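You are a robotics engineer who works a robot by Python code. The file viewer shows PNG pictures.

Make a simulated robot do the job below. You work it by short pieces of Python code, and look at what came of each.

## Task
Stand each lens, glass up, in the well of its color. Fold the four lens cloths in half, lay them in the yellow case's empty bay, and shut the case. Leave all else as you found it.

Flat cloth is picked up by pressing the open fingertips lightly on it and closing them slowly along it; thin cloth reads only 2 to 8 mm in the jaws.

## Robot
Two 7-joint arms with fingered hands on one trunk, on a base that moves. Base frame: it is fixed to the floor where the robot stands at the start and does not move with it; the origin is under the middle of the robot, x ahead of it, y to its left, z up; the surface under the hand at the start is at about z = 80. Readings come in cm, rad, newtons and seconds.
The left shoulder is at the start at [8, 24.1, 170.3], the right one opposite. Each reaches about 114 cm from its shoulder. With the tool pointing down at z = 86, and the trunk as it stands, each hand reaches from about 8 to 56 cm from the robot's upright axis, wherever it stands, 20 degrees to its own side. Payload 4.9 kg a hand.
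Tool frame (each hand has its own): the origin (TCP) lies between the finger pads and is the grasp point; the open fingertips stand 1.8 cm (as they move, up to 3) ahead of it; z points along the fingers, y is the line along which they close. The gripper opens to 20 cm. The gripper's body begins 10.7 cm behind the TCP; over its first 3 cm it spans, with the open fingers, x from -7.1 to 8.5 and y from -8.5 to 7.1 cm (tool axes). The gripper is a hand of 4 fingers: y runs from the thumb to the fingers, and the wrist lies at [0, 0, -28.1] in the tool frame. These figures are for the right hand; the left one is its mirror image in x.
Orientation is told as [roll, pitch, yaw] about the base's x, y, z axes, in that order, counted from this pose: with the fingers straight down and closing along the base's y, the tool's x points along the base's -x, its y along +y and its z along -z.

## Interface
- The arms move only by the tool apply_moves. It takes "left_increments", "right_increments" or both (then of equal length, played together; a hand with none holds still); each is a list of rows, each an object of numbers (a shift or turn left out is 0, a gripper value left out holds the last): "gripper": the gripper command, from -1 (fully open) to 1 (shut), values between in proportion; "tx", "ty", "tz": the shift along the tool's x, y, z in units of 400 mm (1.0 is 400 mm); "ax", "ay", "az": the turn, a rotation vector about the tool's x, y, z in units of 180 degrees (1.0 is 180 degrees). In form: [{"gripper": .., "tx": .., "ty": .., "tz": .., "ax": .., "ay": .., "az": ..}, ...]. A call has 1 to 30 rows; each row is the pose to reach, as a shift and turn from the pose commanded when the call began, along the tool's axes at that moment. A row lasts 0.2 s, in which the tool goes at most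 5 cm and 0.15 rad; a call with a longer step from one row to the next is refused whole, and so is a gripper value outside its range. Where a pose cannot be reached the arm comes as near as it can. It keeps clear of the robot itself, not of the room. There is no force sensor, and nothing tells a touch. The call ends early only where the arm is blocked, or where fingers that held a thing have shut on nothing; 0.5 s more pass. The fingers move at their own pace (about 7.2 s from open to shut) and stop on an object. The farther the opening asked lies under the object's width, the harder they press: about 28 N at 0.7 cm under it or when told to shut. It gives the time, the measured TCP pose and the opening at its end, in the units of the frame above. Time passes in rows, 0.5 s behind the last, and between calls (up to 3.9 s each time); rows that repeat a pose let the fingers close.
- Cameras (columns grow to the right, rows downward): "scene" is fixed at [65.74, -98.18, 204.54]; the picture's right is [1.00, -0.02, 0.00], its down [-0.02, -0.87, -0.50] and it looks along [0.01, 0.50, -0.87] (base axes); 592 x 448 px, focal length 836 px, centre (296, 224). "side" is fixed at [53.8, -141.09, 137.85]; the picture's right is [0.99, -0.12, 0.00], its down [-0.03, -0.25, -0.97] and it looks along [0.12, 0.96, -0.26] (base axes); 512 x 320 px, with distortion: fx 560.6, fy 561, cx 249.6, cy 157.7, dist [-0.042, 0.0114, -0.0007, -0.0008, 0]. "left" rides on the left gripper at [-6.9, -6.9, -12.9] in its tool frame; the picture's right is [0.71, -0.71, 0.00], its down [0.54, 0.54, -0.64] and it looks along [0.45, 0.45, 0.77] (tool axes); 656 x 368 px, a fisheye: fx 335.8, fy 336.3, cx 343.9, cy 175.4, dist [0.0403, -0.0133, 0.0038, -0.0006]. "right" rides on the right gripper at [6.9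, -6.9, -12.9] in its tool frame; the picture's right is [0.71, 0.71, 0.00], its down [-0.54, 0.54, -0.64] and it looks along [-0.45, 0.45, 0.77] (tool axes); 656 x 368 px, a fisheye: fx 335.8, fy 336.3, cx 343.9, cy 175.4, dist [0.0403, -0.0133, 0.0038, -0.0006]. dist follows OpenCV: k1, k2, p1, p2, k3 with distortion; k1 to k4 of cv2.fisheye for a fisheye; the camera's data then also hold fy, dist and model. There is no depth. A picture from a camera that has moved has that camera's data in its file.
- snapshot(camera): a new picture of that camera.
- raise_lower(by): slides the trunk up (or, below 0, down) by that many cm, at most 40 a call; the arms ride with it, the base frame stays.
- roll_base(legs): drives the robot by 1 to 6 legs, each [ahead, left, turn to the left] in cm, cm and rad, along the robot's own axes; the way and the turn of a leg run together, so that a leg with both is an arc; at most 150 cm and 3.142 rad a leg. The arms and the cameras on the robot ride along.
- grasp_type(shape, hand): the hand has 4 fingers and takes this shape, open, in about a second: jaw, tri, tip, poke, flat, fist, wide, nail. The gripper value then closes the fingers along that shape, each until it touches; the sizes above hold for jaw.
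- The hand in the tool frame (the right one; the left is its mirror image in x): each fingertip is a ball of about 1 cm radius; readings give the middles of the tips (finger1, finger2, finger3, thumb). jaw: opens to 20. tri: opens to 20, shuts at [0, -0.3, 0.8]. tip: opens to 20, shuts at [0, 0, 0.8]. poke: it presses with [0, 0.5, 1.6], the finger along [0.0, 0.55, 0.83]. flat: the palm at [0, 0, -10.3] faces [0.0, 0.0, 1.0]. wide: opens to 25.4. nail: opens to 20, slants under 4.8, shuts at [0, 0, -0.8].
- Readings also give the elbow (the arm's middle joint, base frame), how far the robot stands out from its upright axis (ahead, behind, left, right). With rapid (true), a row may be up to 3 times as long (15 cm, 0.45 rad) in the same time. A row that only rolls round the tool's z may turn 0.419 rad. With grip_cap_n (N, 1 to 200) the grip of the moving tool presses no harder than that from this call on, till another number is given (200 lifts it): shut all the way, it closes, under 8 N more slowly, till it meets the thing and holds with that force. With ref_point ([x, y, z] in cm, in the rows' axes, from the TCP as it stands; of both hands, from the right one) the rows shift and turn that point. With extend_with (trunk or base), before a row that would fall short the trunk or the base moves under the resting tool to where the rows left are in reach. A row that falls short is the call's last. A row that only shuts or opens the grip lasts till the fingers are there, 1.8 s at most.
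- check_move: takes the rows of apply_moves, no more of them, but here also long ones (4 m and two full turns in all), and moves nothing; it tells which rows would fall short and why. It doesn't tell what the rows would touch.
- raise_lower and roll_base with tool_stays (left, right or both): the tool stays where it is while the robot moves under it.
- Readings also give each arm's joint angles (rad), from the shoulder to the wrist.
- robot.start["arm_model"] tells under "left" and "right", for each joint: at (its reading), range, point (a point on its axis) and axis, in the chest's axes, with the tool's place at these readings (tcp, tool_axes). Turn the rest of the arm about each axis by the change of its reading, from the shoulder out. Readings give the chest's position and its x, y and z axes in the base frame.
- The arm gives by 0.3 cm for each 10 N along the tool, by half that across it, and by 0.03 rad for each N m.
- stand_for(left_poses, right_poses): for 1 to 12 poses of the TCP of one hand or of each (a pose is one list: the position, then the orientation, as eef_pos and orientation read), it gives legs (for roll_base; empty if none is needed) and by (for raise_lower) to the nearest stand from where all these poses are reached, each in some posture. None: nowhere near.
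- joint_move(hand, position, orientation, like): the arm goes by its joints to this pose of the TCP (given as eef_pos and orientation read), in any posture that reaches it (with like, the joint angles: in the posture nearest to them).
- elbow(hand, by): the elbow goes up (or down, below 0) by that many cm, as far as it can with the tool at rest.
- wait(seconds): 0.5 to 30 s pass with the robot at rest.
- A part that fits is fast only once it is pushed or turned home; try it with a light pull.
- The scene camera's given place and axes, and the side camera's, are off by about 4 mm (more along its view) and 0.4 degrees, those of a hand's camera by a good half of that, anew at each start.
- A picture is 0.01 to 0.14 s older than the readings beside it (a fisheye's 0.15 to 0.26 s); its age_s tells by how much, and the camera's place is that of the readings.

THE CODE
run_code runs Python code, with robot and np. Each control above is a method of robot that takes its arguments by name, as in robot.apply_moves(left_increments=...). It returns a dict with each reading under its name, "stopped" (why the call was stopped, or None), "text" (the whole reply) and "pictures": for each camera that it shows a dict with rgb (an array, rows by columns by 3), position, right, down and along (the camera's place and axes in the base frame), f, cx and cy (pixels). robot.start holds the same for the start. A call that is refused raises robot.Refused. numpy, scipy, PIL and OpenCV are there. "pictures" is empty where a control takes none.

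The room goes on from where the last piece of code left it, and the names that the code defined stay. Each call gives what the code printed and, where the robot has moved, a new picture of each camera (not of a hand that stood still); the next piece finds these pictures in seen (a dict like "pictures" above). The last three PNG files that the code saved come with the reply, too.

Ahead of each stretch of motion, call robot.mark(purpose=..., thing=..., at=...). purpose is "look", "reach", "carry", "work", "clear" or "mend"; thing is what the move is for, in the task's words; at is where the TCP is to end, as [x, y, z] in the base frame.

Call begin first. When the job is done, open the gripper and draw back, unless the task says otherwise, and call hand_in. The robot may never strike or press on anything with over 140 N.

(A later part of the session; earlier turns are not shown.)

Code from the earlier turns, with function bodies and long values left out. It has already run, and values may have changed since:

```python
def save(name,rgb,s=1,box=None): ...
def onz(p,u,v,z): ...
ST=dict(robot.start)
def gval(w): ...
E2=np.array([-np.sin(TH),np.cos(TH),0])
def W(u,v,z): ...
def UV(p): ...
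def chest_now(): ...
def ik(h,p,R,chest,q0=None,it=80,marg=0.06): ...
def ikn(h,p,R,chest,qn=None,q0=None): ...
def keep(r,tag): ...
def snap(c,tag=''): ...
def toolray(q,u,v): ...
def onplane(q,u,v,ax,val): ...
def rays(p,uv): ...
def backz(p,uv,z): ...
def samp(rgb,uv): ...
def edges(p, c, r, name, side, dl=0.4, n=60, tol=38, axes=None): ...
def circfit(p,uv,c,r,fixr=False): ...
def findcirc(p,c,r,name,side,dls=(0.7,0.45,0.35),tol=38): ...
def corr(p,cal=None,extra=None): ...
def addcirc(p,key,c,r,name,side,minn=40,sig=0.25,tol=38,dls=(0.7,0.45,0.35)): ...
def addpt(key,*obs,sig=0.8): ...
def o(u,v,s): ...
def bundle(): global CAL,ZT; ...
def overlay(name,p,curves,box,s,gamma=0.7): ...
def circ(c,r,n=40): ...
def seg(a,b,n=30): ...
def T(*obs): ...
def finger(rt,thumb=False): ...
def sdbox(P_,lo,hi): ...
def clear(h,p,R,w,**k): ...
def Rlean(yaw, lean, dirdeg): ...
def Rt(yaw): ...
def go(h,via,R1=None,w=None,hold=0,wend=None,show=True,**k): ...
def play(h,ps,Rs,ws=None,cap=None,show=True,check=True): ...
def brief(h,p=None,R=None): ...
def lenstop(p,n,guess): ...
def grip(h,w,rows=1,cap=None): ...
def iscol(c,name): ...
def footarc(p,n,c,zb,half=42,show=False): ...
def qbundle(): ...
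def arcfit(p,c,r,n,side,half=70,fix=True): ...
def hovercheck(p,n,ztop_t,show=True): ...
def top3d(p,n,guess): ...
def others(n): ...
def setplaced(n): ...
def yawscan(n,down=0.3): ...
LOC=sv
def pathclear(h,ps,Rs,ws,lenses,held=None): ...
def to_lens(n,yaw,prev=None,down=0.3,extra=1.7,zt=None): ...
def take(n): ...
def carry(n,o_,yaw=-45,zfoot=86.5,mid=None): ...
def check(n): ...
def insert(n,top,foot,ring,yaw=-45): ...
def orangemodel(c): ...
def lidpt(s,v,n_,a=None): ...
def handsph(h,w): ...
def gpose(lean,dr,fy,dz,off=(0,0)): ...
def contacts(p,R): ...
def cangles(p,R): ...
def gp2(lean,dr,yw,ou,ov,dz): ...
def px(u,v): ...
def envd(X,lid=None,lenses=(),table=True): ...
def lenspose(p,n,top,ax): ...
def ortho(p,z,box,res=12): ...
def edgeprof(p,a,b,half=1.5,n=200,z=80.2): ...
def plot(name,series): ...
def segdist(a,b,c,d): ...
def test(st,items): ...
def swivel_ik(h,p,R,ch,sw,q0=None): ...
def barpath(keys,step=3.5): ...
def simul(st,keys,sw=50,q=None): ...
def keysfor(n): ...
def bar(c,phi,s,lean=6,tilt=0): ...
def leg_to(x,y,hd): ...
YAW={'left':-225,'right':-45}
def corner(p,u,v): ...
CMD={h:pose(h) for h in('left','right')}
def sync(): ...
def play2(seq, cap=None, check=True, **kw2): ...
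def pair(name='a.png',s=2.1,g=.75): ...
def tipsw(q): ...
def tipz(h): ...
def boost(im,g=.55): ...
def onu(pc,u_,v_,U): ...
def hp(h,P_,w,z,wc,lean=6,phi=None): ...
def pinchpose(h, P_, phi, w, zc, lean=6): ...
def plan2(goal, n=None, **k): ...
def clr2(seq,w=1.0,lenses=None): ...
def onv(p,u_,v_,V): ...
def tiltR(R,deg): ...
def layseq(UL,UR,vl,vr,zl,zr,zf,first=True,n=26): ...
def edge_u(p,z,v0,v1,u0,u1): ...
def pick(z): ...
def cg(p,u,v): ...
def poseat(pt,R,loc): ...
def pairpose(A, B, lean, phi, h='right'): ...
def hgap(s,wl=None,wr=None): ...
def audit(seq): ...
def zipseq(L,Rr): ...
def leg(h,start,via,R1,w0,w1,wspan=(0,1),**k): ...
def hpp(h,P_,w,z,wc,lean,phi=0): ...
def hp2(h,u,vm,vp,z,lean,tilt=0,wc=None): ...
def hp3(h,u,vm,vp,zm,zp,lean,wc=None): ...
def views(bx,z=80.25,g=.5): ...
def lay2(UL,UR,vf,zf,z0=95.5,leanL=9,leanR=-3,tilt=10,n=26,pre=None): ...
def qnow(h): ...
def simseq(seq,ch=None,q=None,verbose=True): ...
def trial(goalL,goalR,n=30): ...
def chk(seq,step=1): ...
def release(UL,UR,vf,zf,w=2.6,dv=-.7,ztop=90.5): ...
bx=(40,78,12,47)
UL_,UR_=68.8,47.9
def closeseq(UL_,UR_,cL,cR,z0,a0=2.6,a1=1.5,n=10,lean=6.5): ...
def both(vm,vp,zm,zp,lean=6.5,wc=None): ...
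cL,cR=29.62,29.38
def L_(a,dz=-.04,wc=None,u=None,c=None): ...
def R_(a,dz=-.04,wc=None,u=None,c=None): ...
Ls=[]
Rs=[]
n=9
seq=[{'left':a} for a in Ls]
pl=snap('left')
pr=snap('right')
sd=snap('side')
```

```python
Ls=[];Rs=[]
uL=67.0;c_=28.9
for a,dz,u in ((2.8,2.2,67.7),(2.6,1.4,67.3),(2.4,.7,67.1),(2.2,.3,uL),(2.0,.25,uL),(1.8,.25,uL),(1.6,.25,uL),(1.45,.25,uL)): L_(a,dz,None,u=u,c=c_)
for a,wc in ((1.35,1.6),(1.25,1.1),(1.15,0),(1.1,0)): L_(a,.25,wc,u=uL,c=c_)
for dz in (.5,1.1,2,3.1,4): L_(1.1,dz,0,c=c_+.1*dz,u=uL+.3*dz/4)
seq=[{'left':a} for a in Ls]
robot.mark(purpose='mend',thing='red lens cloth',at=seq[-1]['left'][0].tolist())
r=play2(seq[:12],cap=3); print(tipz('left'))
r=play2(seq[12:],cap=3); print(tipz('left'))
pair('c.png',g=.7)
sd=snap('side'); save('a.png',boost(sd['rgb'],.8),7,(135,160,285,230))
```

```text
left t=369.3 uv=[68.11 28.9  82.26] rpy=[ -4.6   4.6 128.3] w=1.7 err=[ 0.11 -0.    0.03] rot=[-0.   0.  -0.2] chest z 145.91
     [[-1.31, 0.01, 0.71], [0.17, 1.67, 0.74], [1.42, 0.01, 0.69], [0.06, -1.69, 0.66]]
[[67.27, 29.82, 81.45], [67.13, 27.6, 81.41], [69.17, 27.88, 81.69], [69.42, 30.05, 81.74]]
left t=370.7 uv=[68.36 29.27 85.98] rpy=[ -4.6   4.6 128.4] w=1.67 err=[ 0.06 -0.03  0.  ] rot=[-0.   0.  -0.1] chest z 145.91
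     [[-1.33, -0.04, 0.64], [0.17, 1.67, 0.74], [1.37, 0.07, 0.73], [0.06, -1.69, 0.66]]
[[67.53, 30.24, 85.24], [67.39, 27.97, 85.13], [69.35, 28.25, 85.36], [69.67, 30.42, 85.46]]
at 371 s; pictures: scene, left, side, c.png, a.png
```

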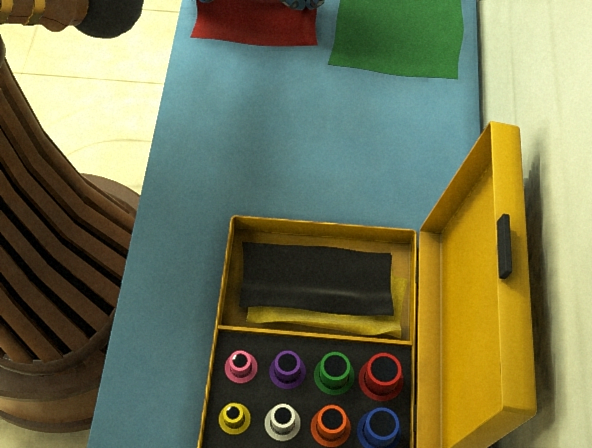

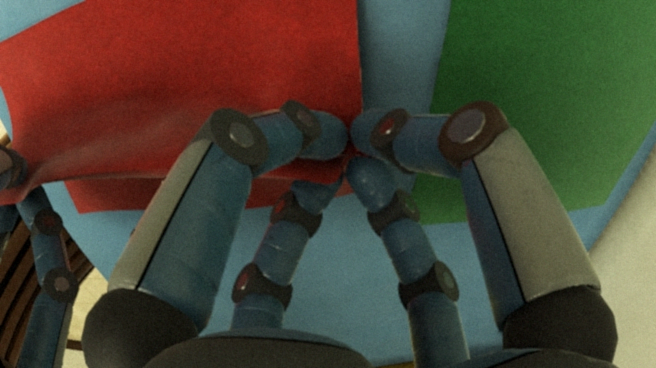

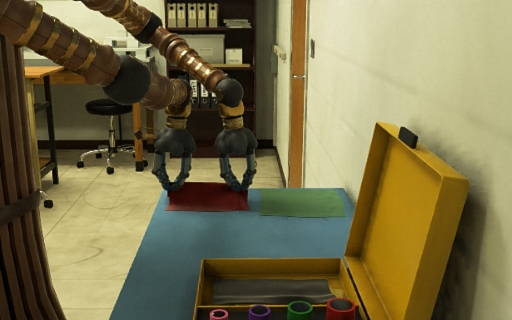

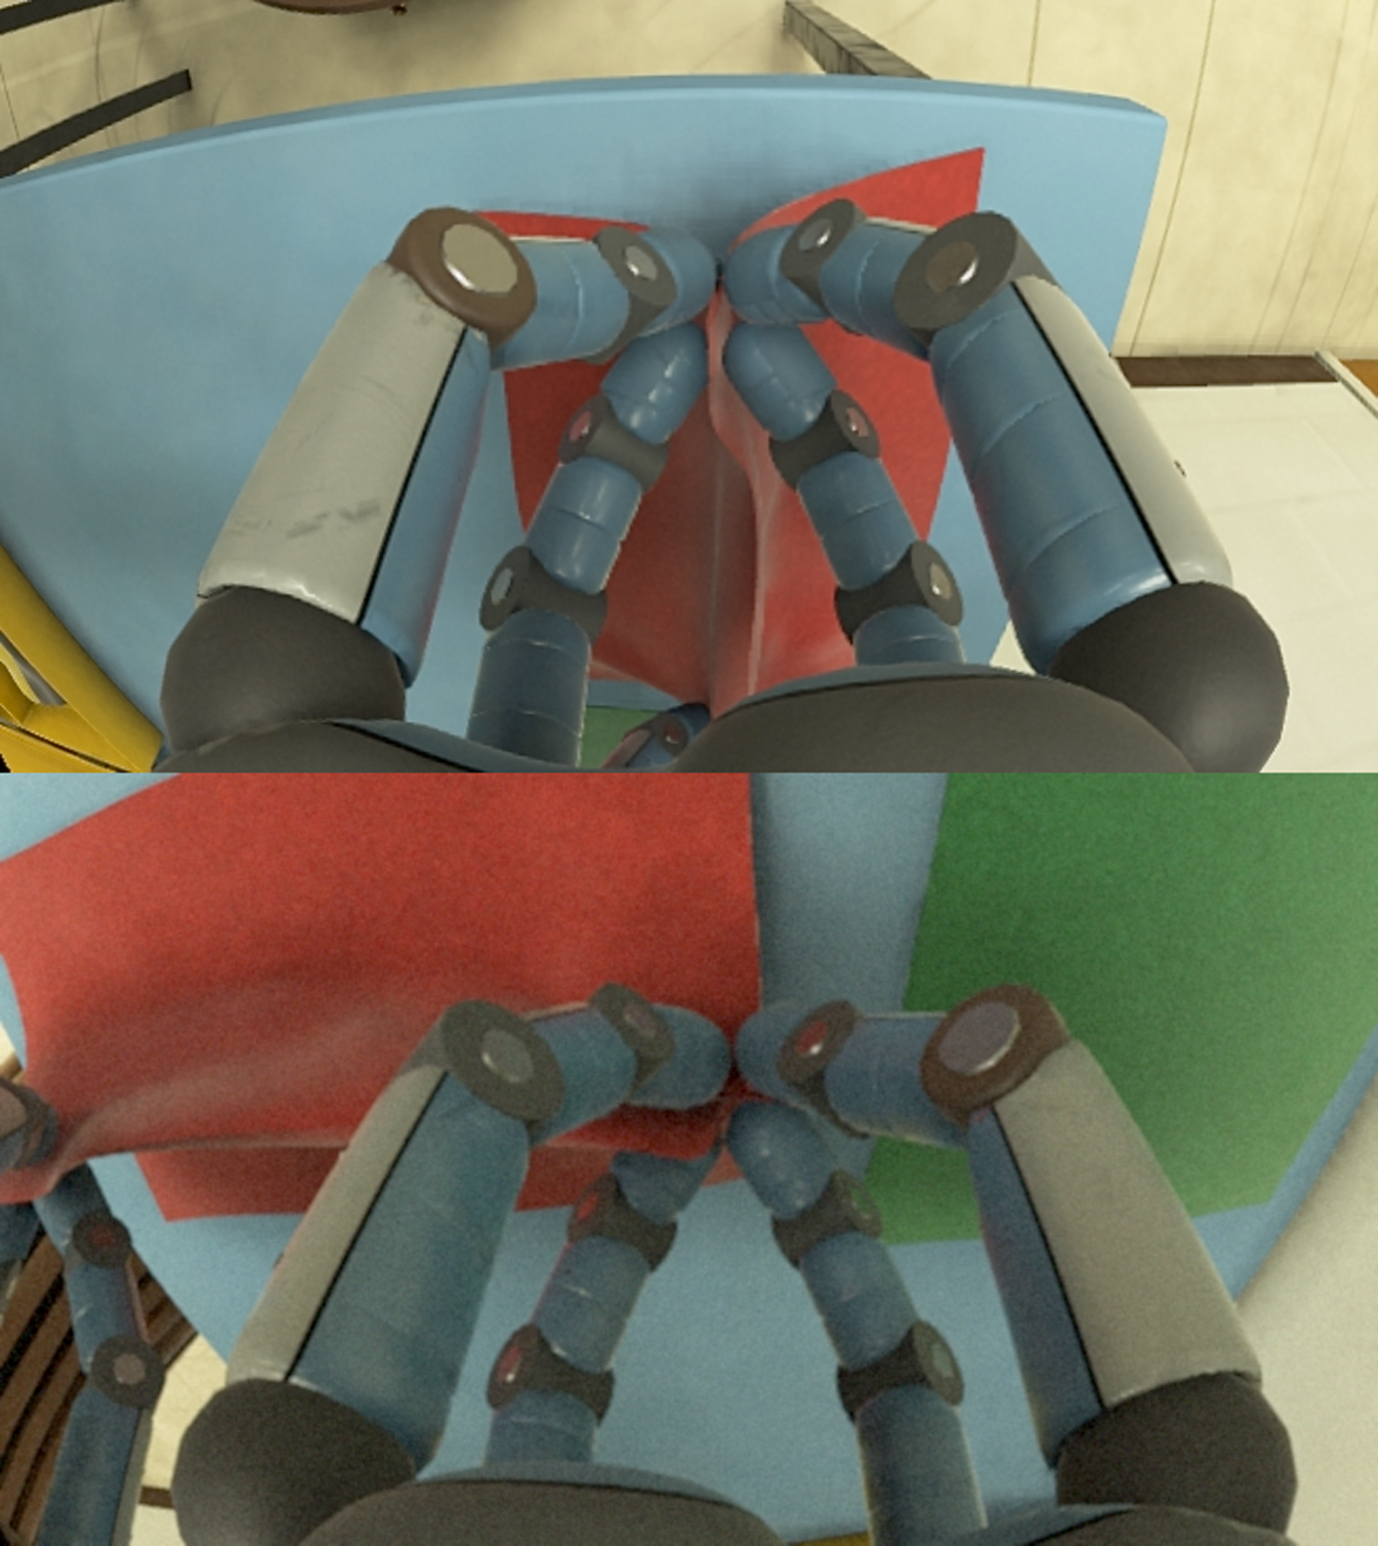

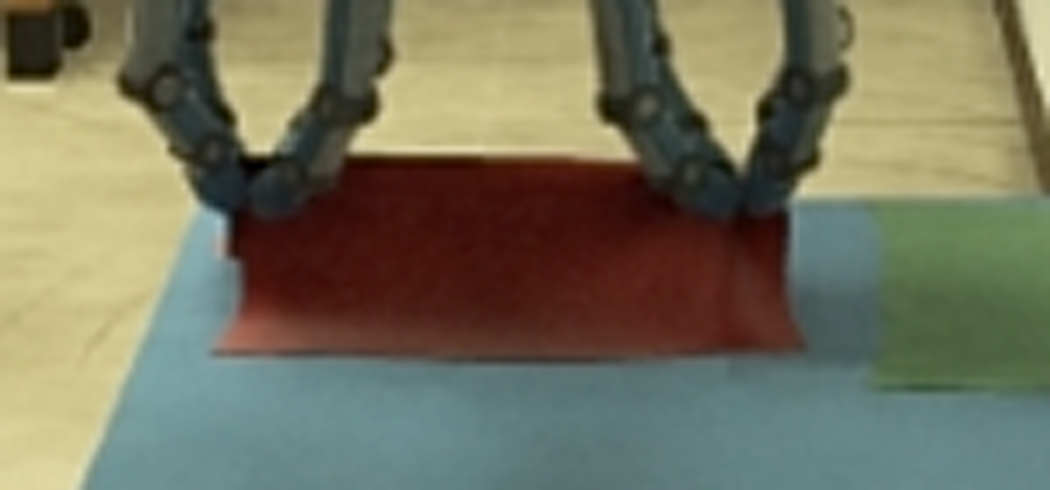

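```python
RL,RR=CMD['left'][1],CMD['right'][1]
pl0,pr0=CMD['left'][0],CMD['right'][0]; off=pr0-pl0
via=[pl0+[0,0,8.3]-1.0*E2,W(85.4,-7,94.6)]
n=24
L=leg('left',CMD['left'],via,RL,0,0,n=n,blend=4)
seq=zipseq(L,[(p+off,RR,0) for p,_,_ in L]); audit([{h:(p,R,1.5) for h,(p,R,w) in s.items()} for s in seq]); simseq(seq)
robot.mark(purpose='carry',thing='red lens cloth',at=via[-1].tolist())
play2(seq,cap=3); print(tipz('left'),tipz('right'))
print(ST['left_joint angles'],ST['right_joint angles'])
pair('c.png',g=.7)
ps=snap('scene'); save('b.png',boost(ps['rgb'],.8),4,(210,60,470,260))
sd=snap('side'); save('a.png',boost(sd['rgb'],.7),6,(195,170,365,275))
```

```text
left (4.41, 'table', 0) | right (4.38, 'table', 0) | hands 4.7 0 rows 24 step 2.42 0
err {'left': np.float64(0.0), 'right': np.float64(0.0)} gap 11.0 lim {'left': np.float64(0.11), 'right': np.float64(0.33)}
   left [ 0.86  1.21 -1.76  1.71  1.07 -1.42 -1.09] elbow [ 66.  31. 129.] shoulder [ 28.  14. 146.]
   right [ 0.08  1.   -1.53  1.62  1.11 -1.67  0.4 ] elbow [ 48. -44. 122.] shoulder [ 12. -32. 146.]
left t=376.0 uv=[85.44 -6.98 94.6 ] rpy=[ -4.6   4.6 128.4] w=1.67 err=[0.04 0.02 0.  ] rot=[-0.   0.  -0.1] chest z 145.91
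     [[-1.33, -0.04, 0.64], [0.17, 1.67, 0.74], [1.37, 0.07, 0.73], [0.06, -1.69, 0.66]]
right t=376.0 uv=[64.36 -6.93 94.63] rpy=[ -4.7   4.5 -51.5] w=1.73 err=[ 0.06 -0.01  0.06] rot=[-0.1  0.  -0. ] chest z 145.91
     [[1.42, -0.05, 0.64], [0.05, 1.43, 0.57], [-1.63, -0.13, 0.61], [-0.02, -1.57, 0.72]]
[[84.61, -6.01, 93.86], [84.47, -8.28, 93.75], [86.44, -8.0, 93.98], [86.75, -5.83, 94.08]] [[63.25, -5.96, 94.11], [65.26, -5.88, 93.95], [65.34, -8.18, 93.91], [63.19, -8.05, 94.04]]
[0.881, 1.203, -1.759, 1.737, 1.063, -1.421, -1.096] [0.065, 1.007, -1.524, 1.621, 1.11, -1.681, 0.414]
at 377 s; pictures: scene, right, left, side, c.png, b.png, a.png
```

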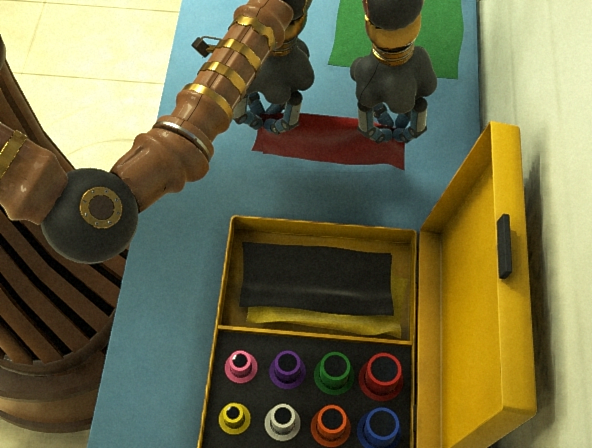

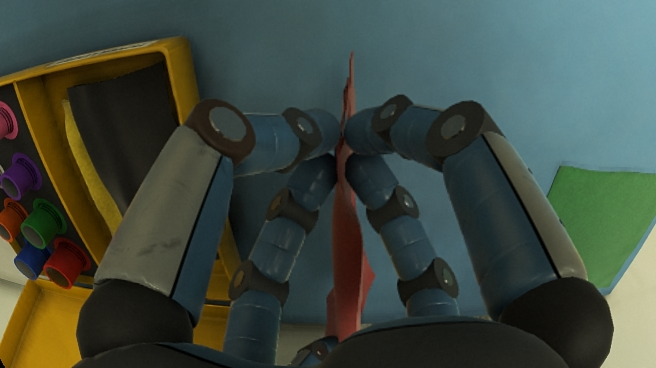

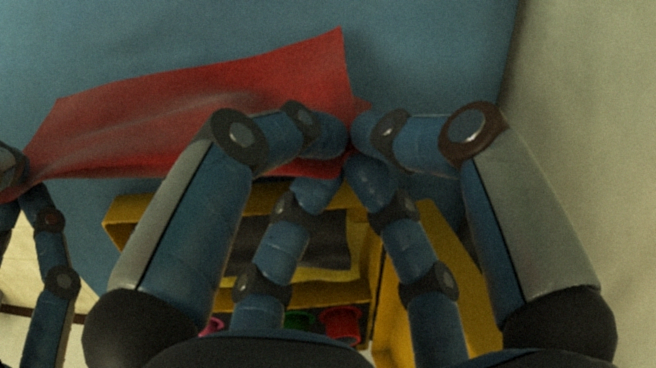

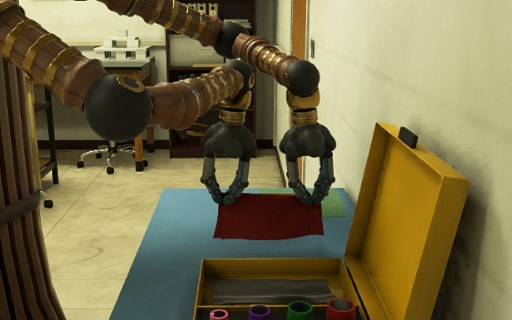

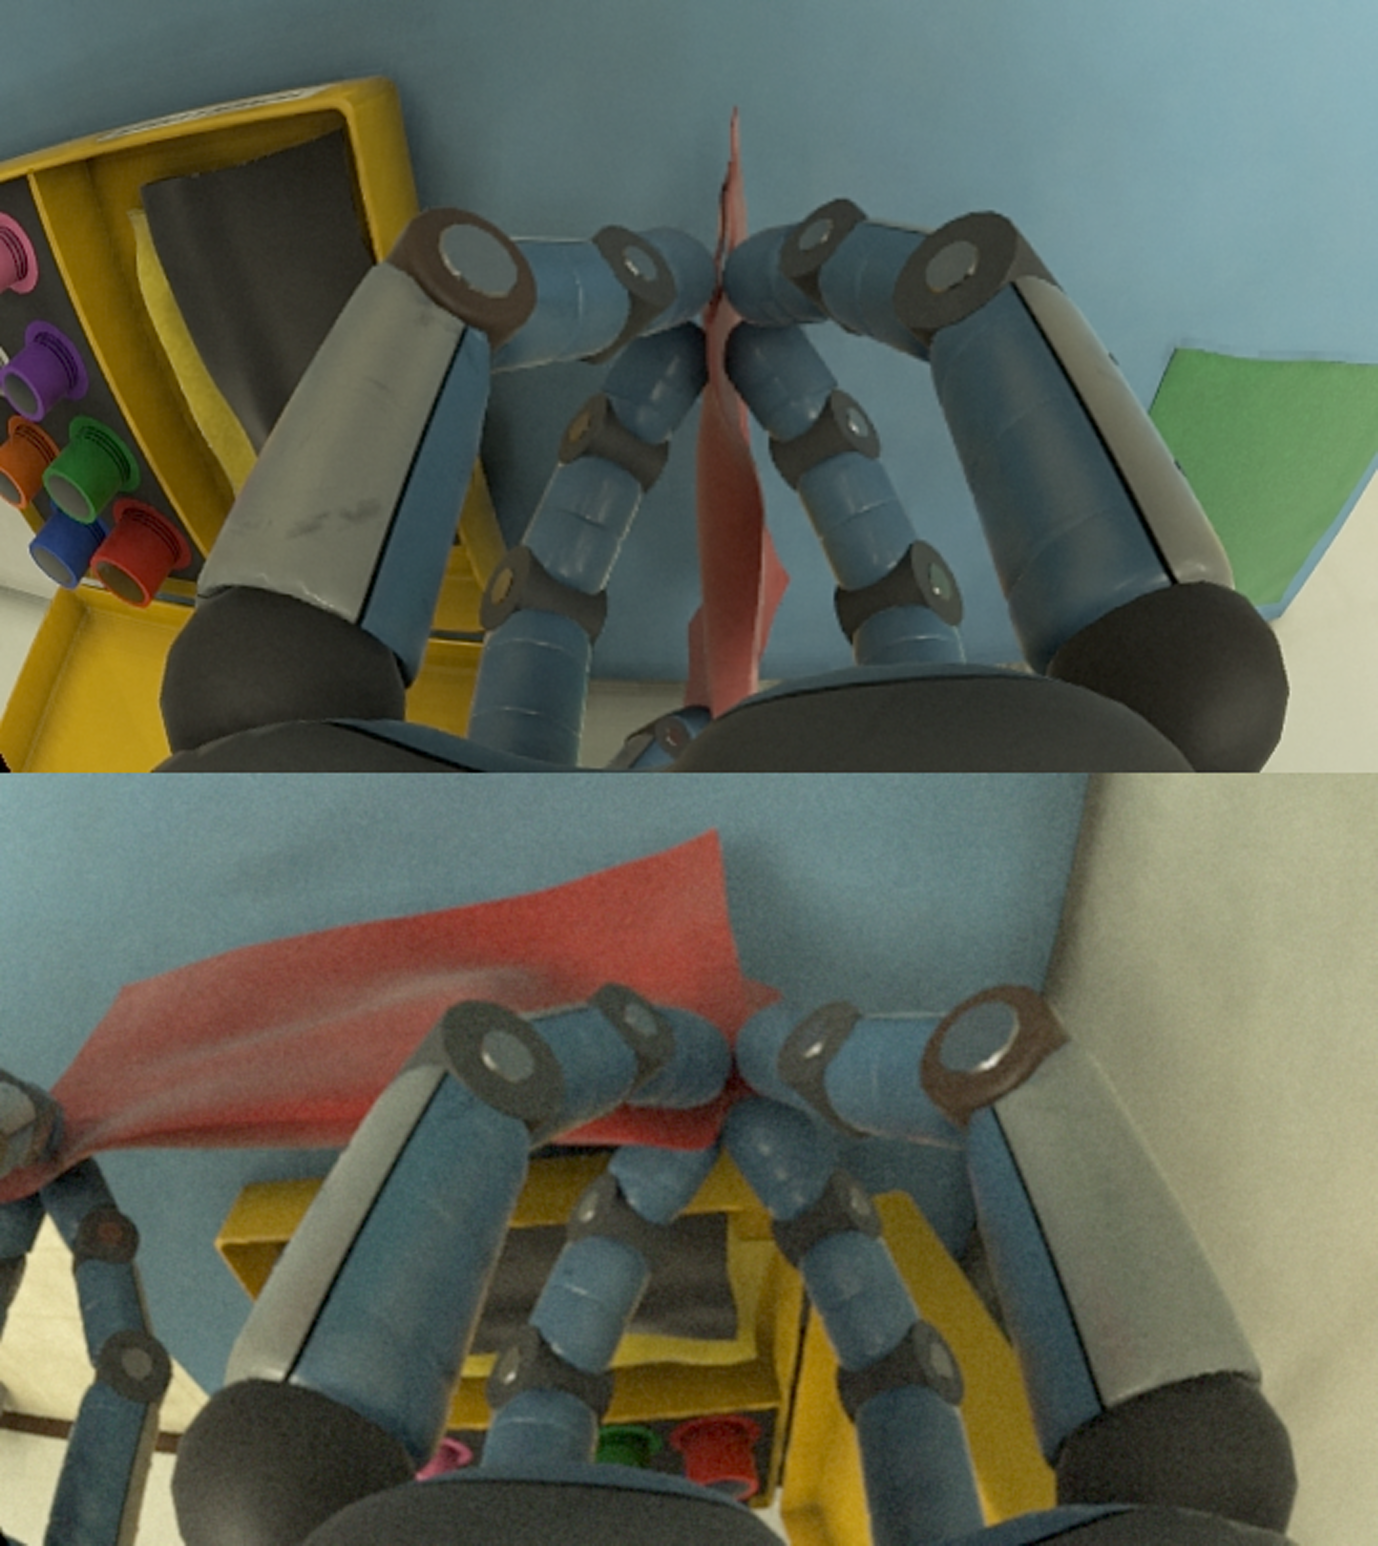

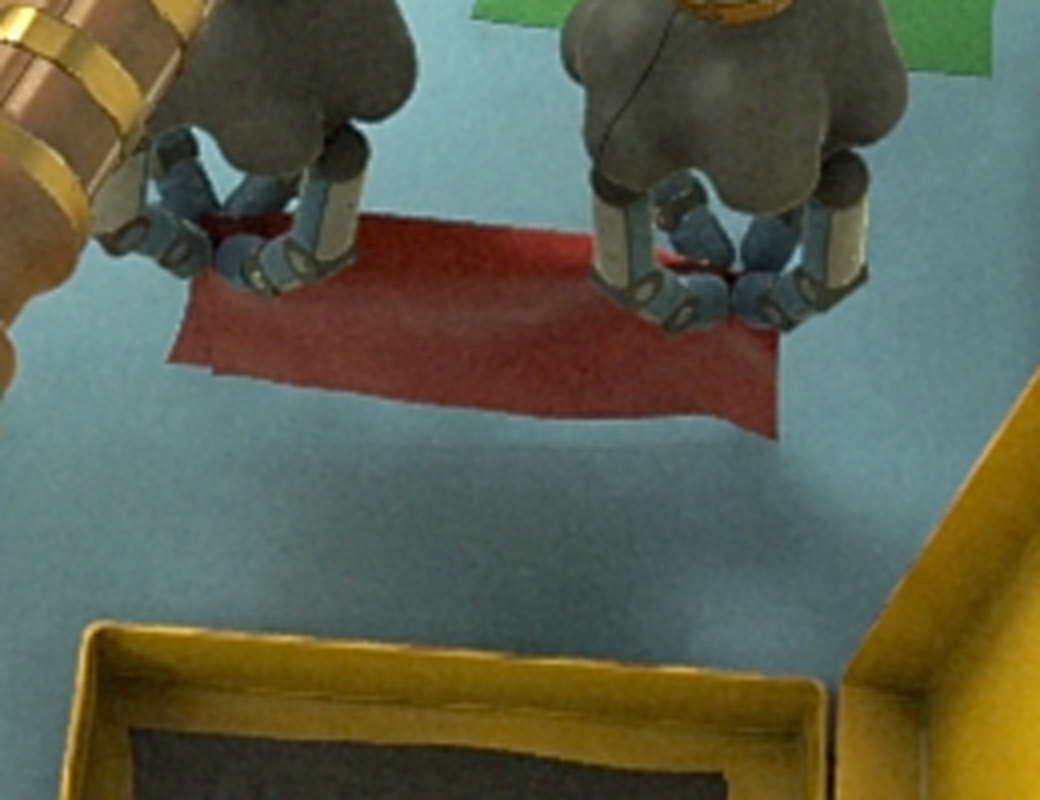

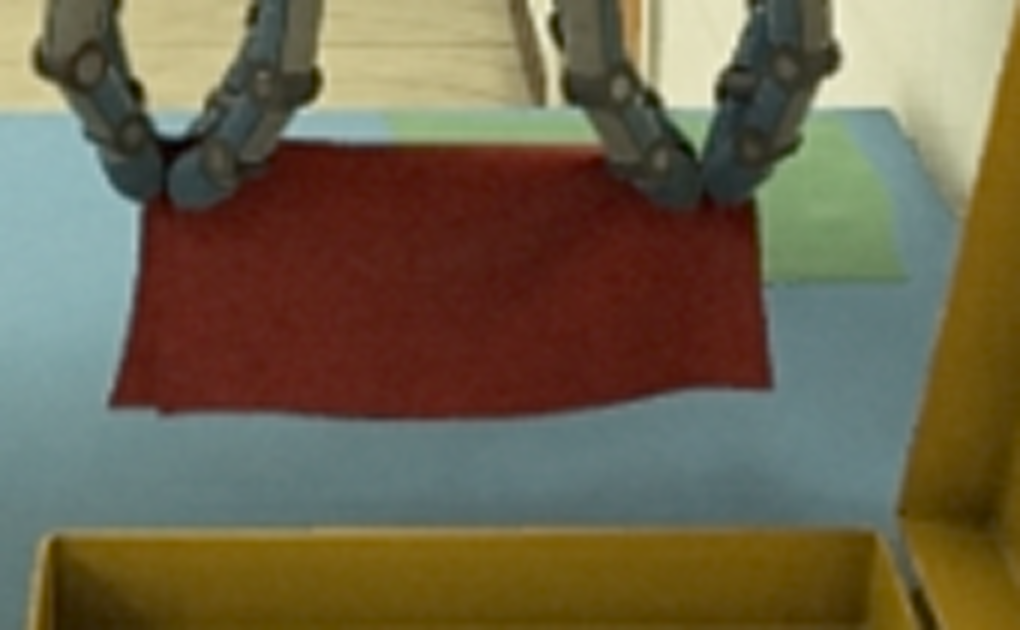

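```python
def lay3(UL,UR,vf,zf,z0,leanL=7,leanR=-5,tilt=10,n=22):
    g={}
    for h,u,ln in(('left',UL,leanL),('right',UR,leanR)):
        via=[W(u,-17,z0),W(u,vf+8.5,z0-1.0),W(u,vf+4.5,zf+3.3),W(u,vf,zf)]
        g[h]=(via,tiltR(Rlean(YAW[h],ln,180),tilt),0)
    return plan2(g,n=n,blend=[5,3,3],rspan=(.4,1))
seq=lay3(85.65,64.55,-33.0,85.2,92.6,leanL=6.5,leanR=-6.5); audit([{h:(p,R,1.3) for h,(p,R,w) in s.items()} for s in seq])
robot.mark(purpose='carry',thing='red lens cloth',at=W(85.65,-33,85.2).tolist())
play2(seq,cap=3)
pair('c.png',g=.65)
ps=snap('scene'); save('b.png',boost(ps['rgb'],.7),4,(190,170,450,360))
```

```text
left (1.51, 'case', 21) | right (1.03, 'case', 21) | hands 4.7 21 rows 22 step 1.61 0.017
left t=382.2 uv=[ 85.7  -32.91  85.17] rpy=[-11.8  -2.7 128.1] w=1.67 err=[ 0.05  0.09 -0.03] rot=[ 0.2 -0.  -0.3] chest z 145.87
     [[-1.33, -0.04, 0.64], [0.17, 1.67, 0.74], [1.37, 0.07, 0.73], [0.06, -1.69, 0.66]]
right t=382.2 uv=[ 64.58 -32.94  85.23] rpy=[  2.7  11.9 -50.6] w=1.73 err=[0.03 0.06 0.03] rot=[ 0.3  0.1 -0.1] chest z 145.87
     [[1.42, -0.05, 0.64], [0.05, 1.43, 0.57], [-1.63, -0.13, 0.61], [-0.02, -1.57, 0.72]]
at 382 s; pictures: scene, right, left, side, c.png, b.png
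```

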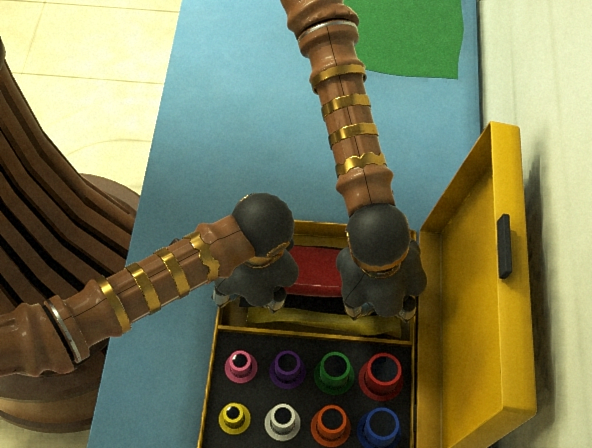

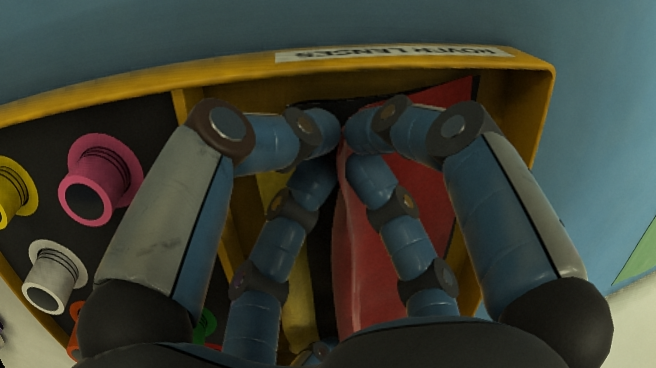

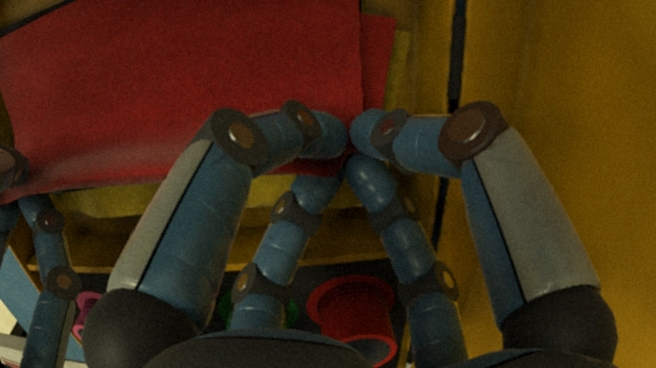

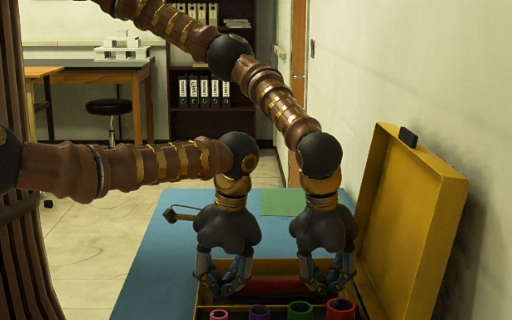

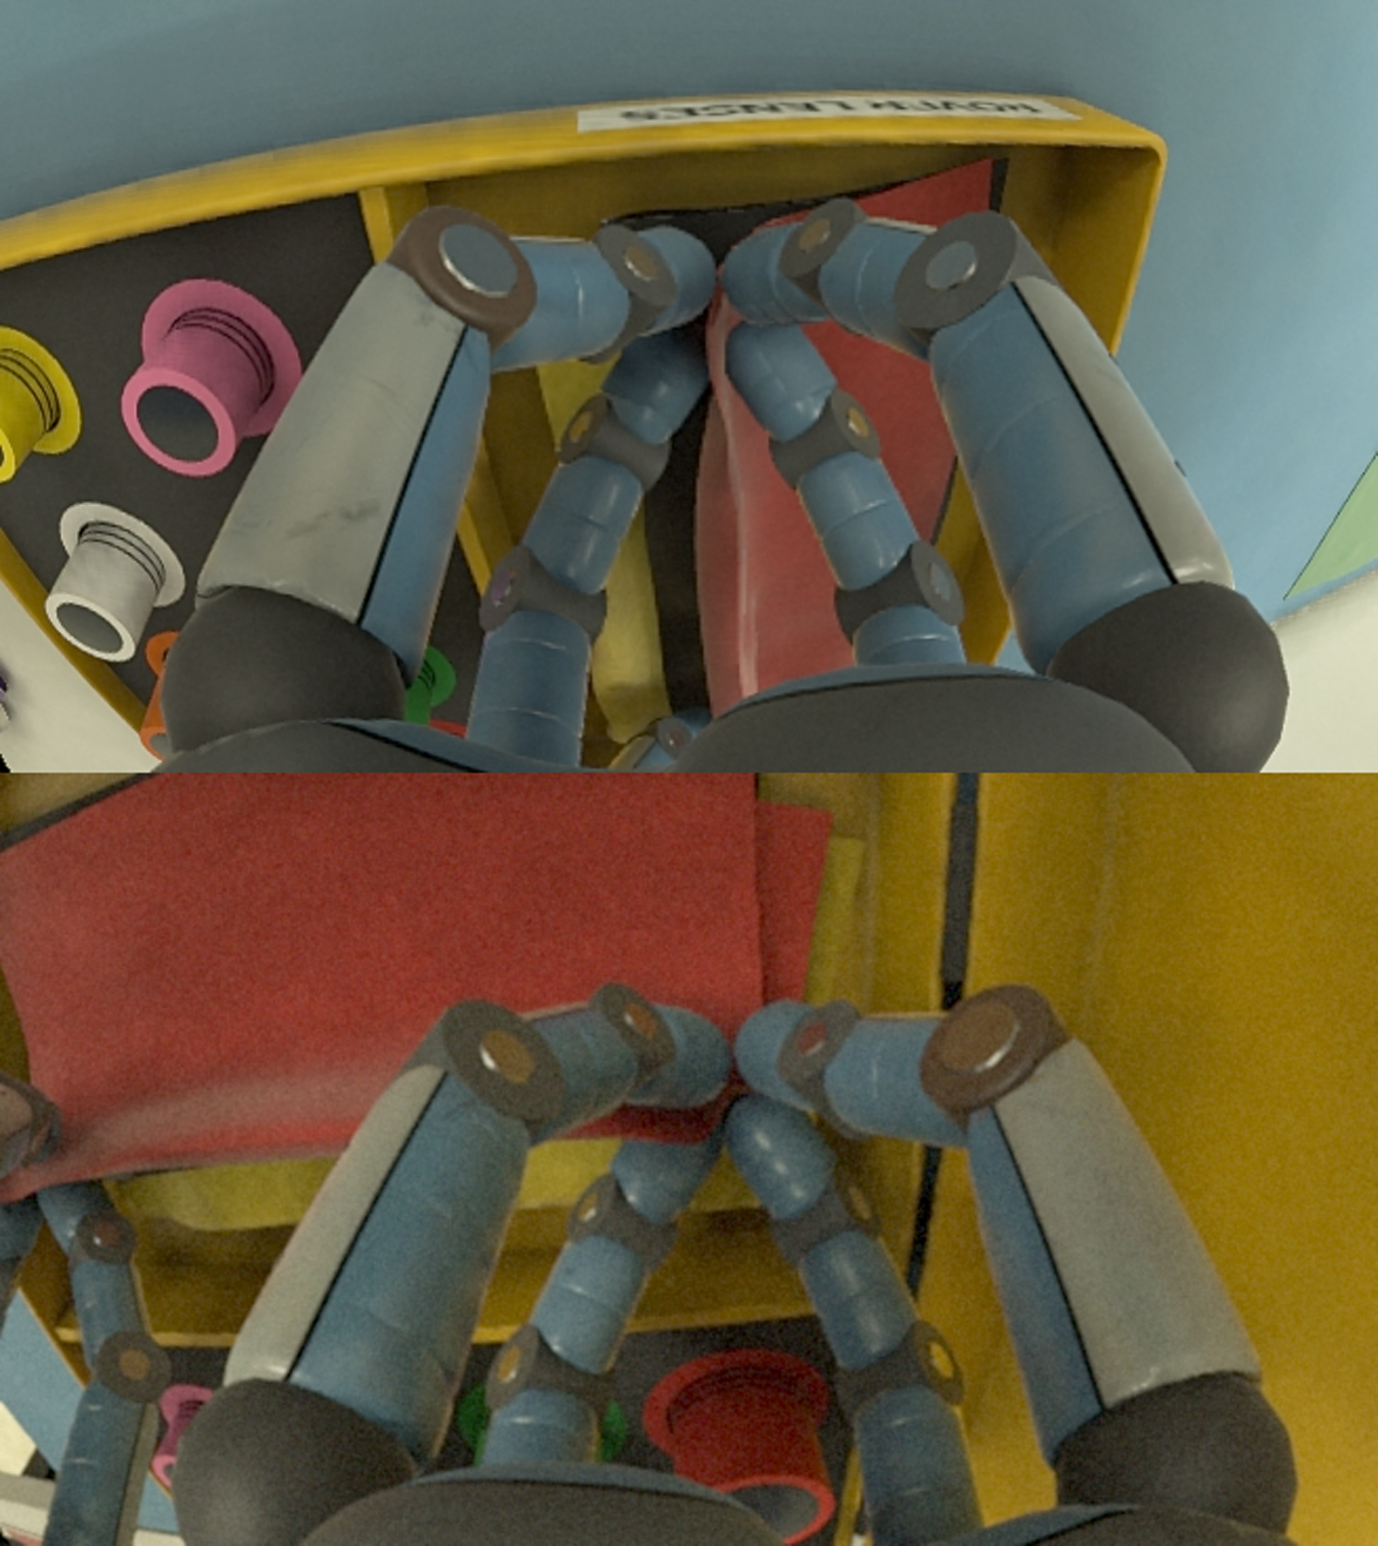

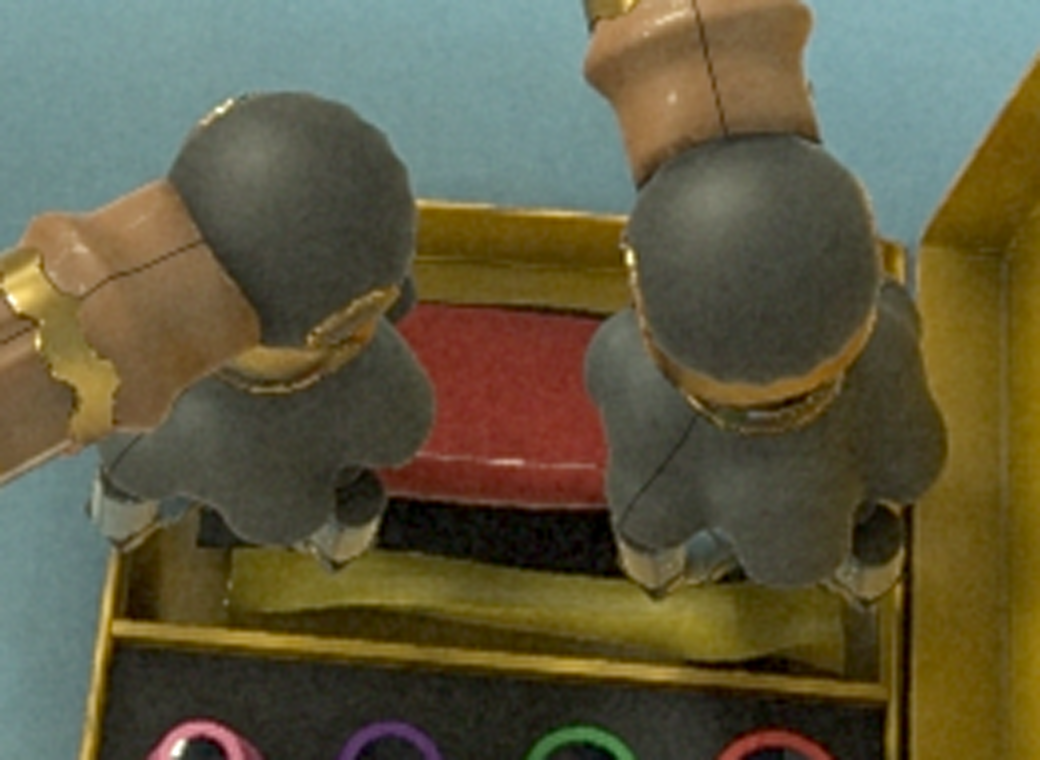

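```python
def release2(UL,UR,vf,zf,t1=20,w=3.2,lean=6.5):
    seq=[]
    prof=[(.3,0,0,.33),(.6,0,0,.67),(.9,.05,0,1),(1.1,.15,w,1),(1.4,.3,w,1),(1.8,.5,w,1),(2.2,.8,w,1),(2.6,1.2,w,1),(2.9,1.9,w,1),(3.0,2.9,w,1),(2.9,4.1,w,.9),(2.6,5.3,w,.8),(2.2,6.2,w,.7),(1.9,6.8,w,.6)]
    for dv,dz,wc,f in prof:
        t=10+(t1-10)*f
        seq.append({'left':(W(UL-.1*dz,vf-dv,zf+dz),tiltR(Rlean(-225,lean,180),t),wc),'right':(W(UR+.1*min(dz,1.5),vf-dv,zf+dz),tiltR(Rlean(-45,-lean,180),t),wc)})
    return seq
seq=release2(85.65,64.55,-33,85.2)
wt=[1.3,1.3,1.3,1.8,2.4,3,3.2]+[3.2]*7
s2=[{h:(p,R,wt[i]) for h,(p,R,w) in s.items()} for i,s in enumerate(seq)]
audit(s2)
print([[min(clear(h,*s[h],lenses=LOC).values()) for s in s2] for h in('left','right')]); print(chk(seq))
```

```text
left (0.58, 'case', 7) | right (0.56, 'case', 5) | hands 3.9 13 rows 14 step 1.24 0.059
[[1.43, 1.35, 1.3, 1.13, 1.01, 0.76, 0.62, 0.58, 1.03, 1.96, 3.1, 4.31, 5.3, 5.81], [0.96, 0.9, 0.81, 0.73, 0.62, 0.56, 0.62, 0.58, 1.03, 1.96, 3.06, 4.18, 5.05, 5.65]]
every row is in reach
left fingertips at the last pose, as now bent (base frame): [[79.9, -42.8, 91.5], [79.6, -44.8, 90.8], [81.5, -45.0, 91.1], [82.1, -42.8, 91.8]]
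right fingertips at the last pose, as now bent (base frame): [[59.5, -40.5, 91.8], [61.5, -40.7, 91.6], [61.4, -42.8, 91.0], [59.2, -42.6, 91.2]]
at 382 s; pictures: scene, side
```

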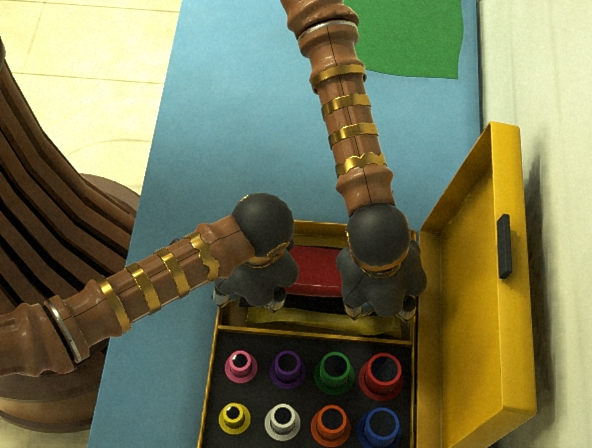

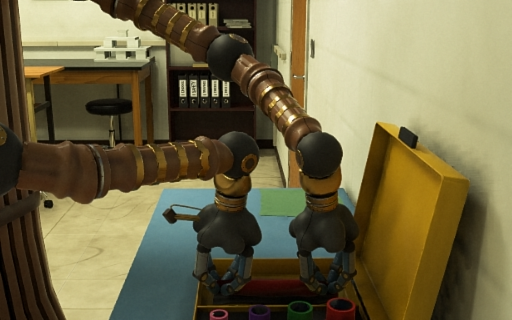

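```python
ml=min(v for s in s2 for h in s for k,v in clear(h,*s[h],lenses=LOC).items() if k in LOC); print(ml)
if ml>1.0:
    robot.mark(purpose='clear',thing='red lens cloth',at=seq[-1]['left'][0].tolist())
    play2(seq)
    pair('c.png',g=.65)
    views((58,93,-43,-18),81.7,.7)
```

```text
1.83
left t=385.4 uv=[ 84.97 -34.89  91.97] rpy=[-15.8  -6.8 128.8] w=3.13 err=[ 0.    0.01 -0.03] rot=[-0.   0.1  0.1] chest z 145.88
     [[-2.59, 0.01, 0.84], [0.0, 2.52, 0.84], [2.62, -0.05, 0.78], [0.03, -2.6, 0.75]]
right t=385.4 uv=[ 64.71 -34.87  91.98] rpy=[  7.3  15.9 -49.5] w=3.1 err=[ 0.01  0.03 -0.02] rot=[ 0.3 -0.1 -0.2] chest z 145.88
     [[2.67, 0.07, 0.83], [0.03, 2.52, 0.82], [-2.68, -0.07, 0.81], [-0.05, -2.62, 0.79]]
at 385 s; pictures: scene, right, left, side, c.png, a.png, b.png
```

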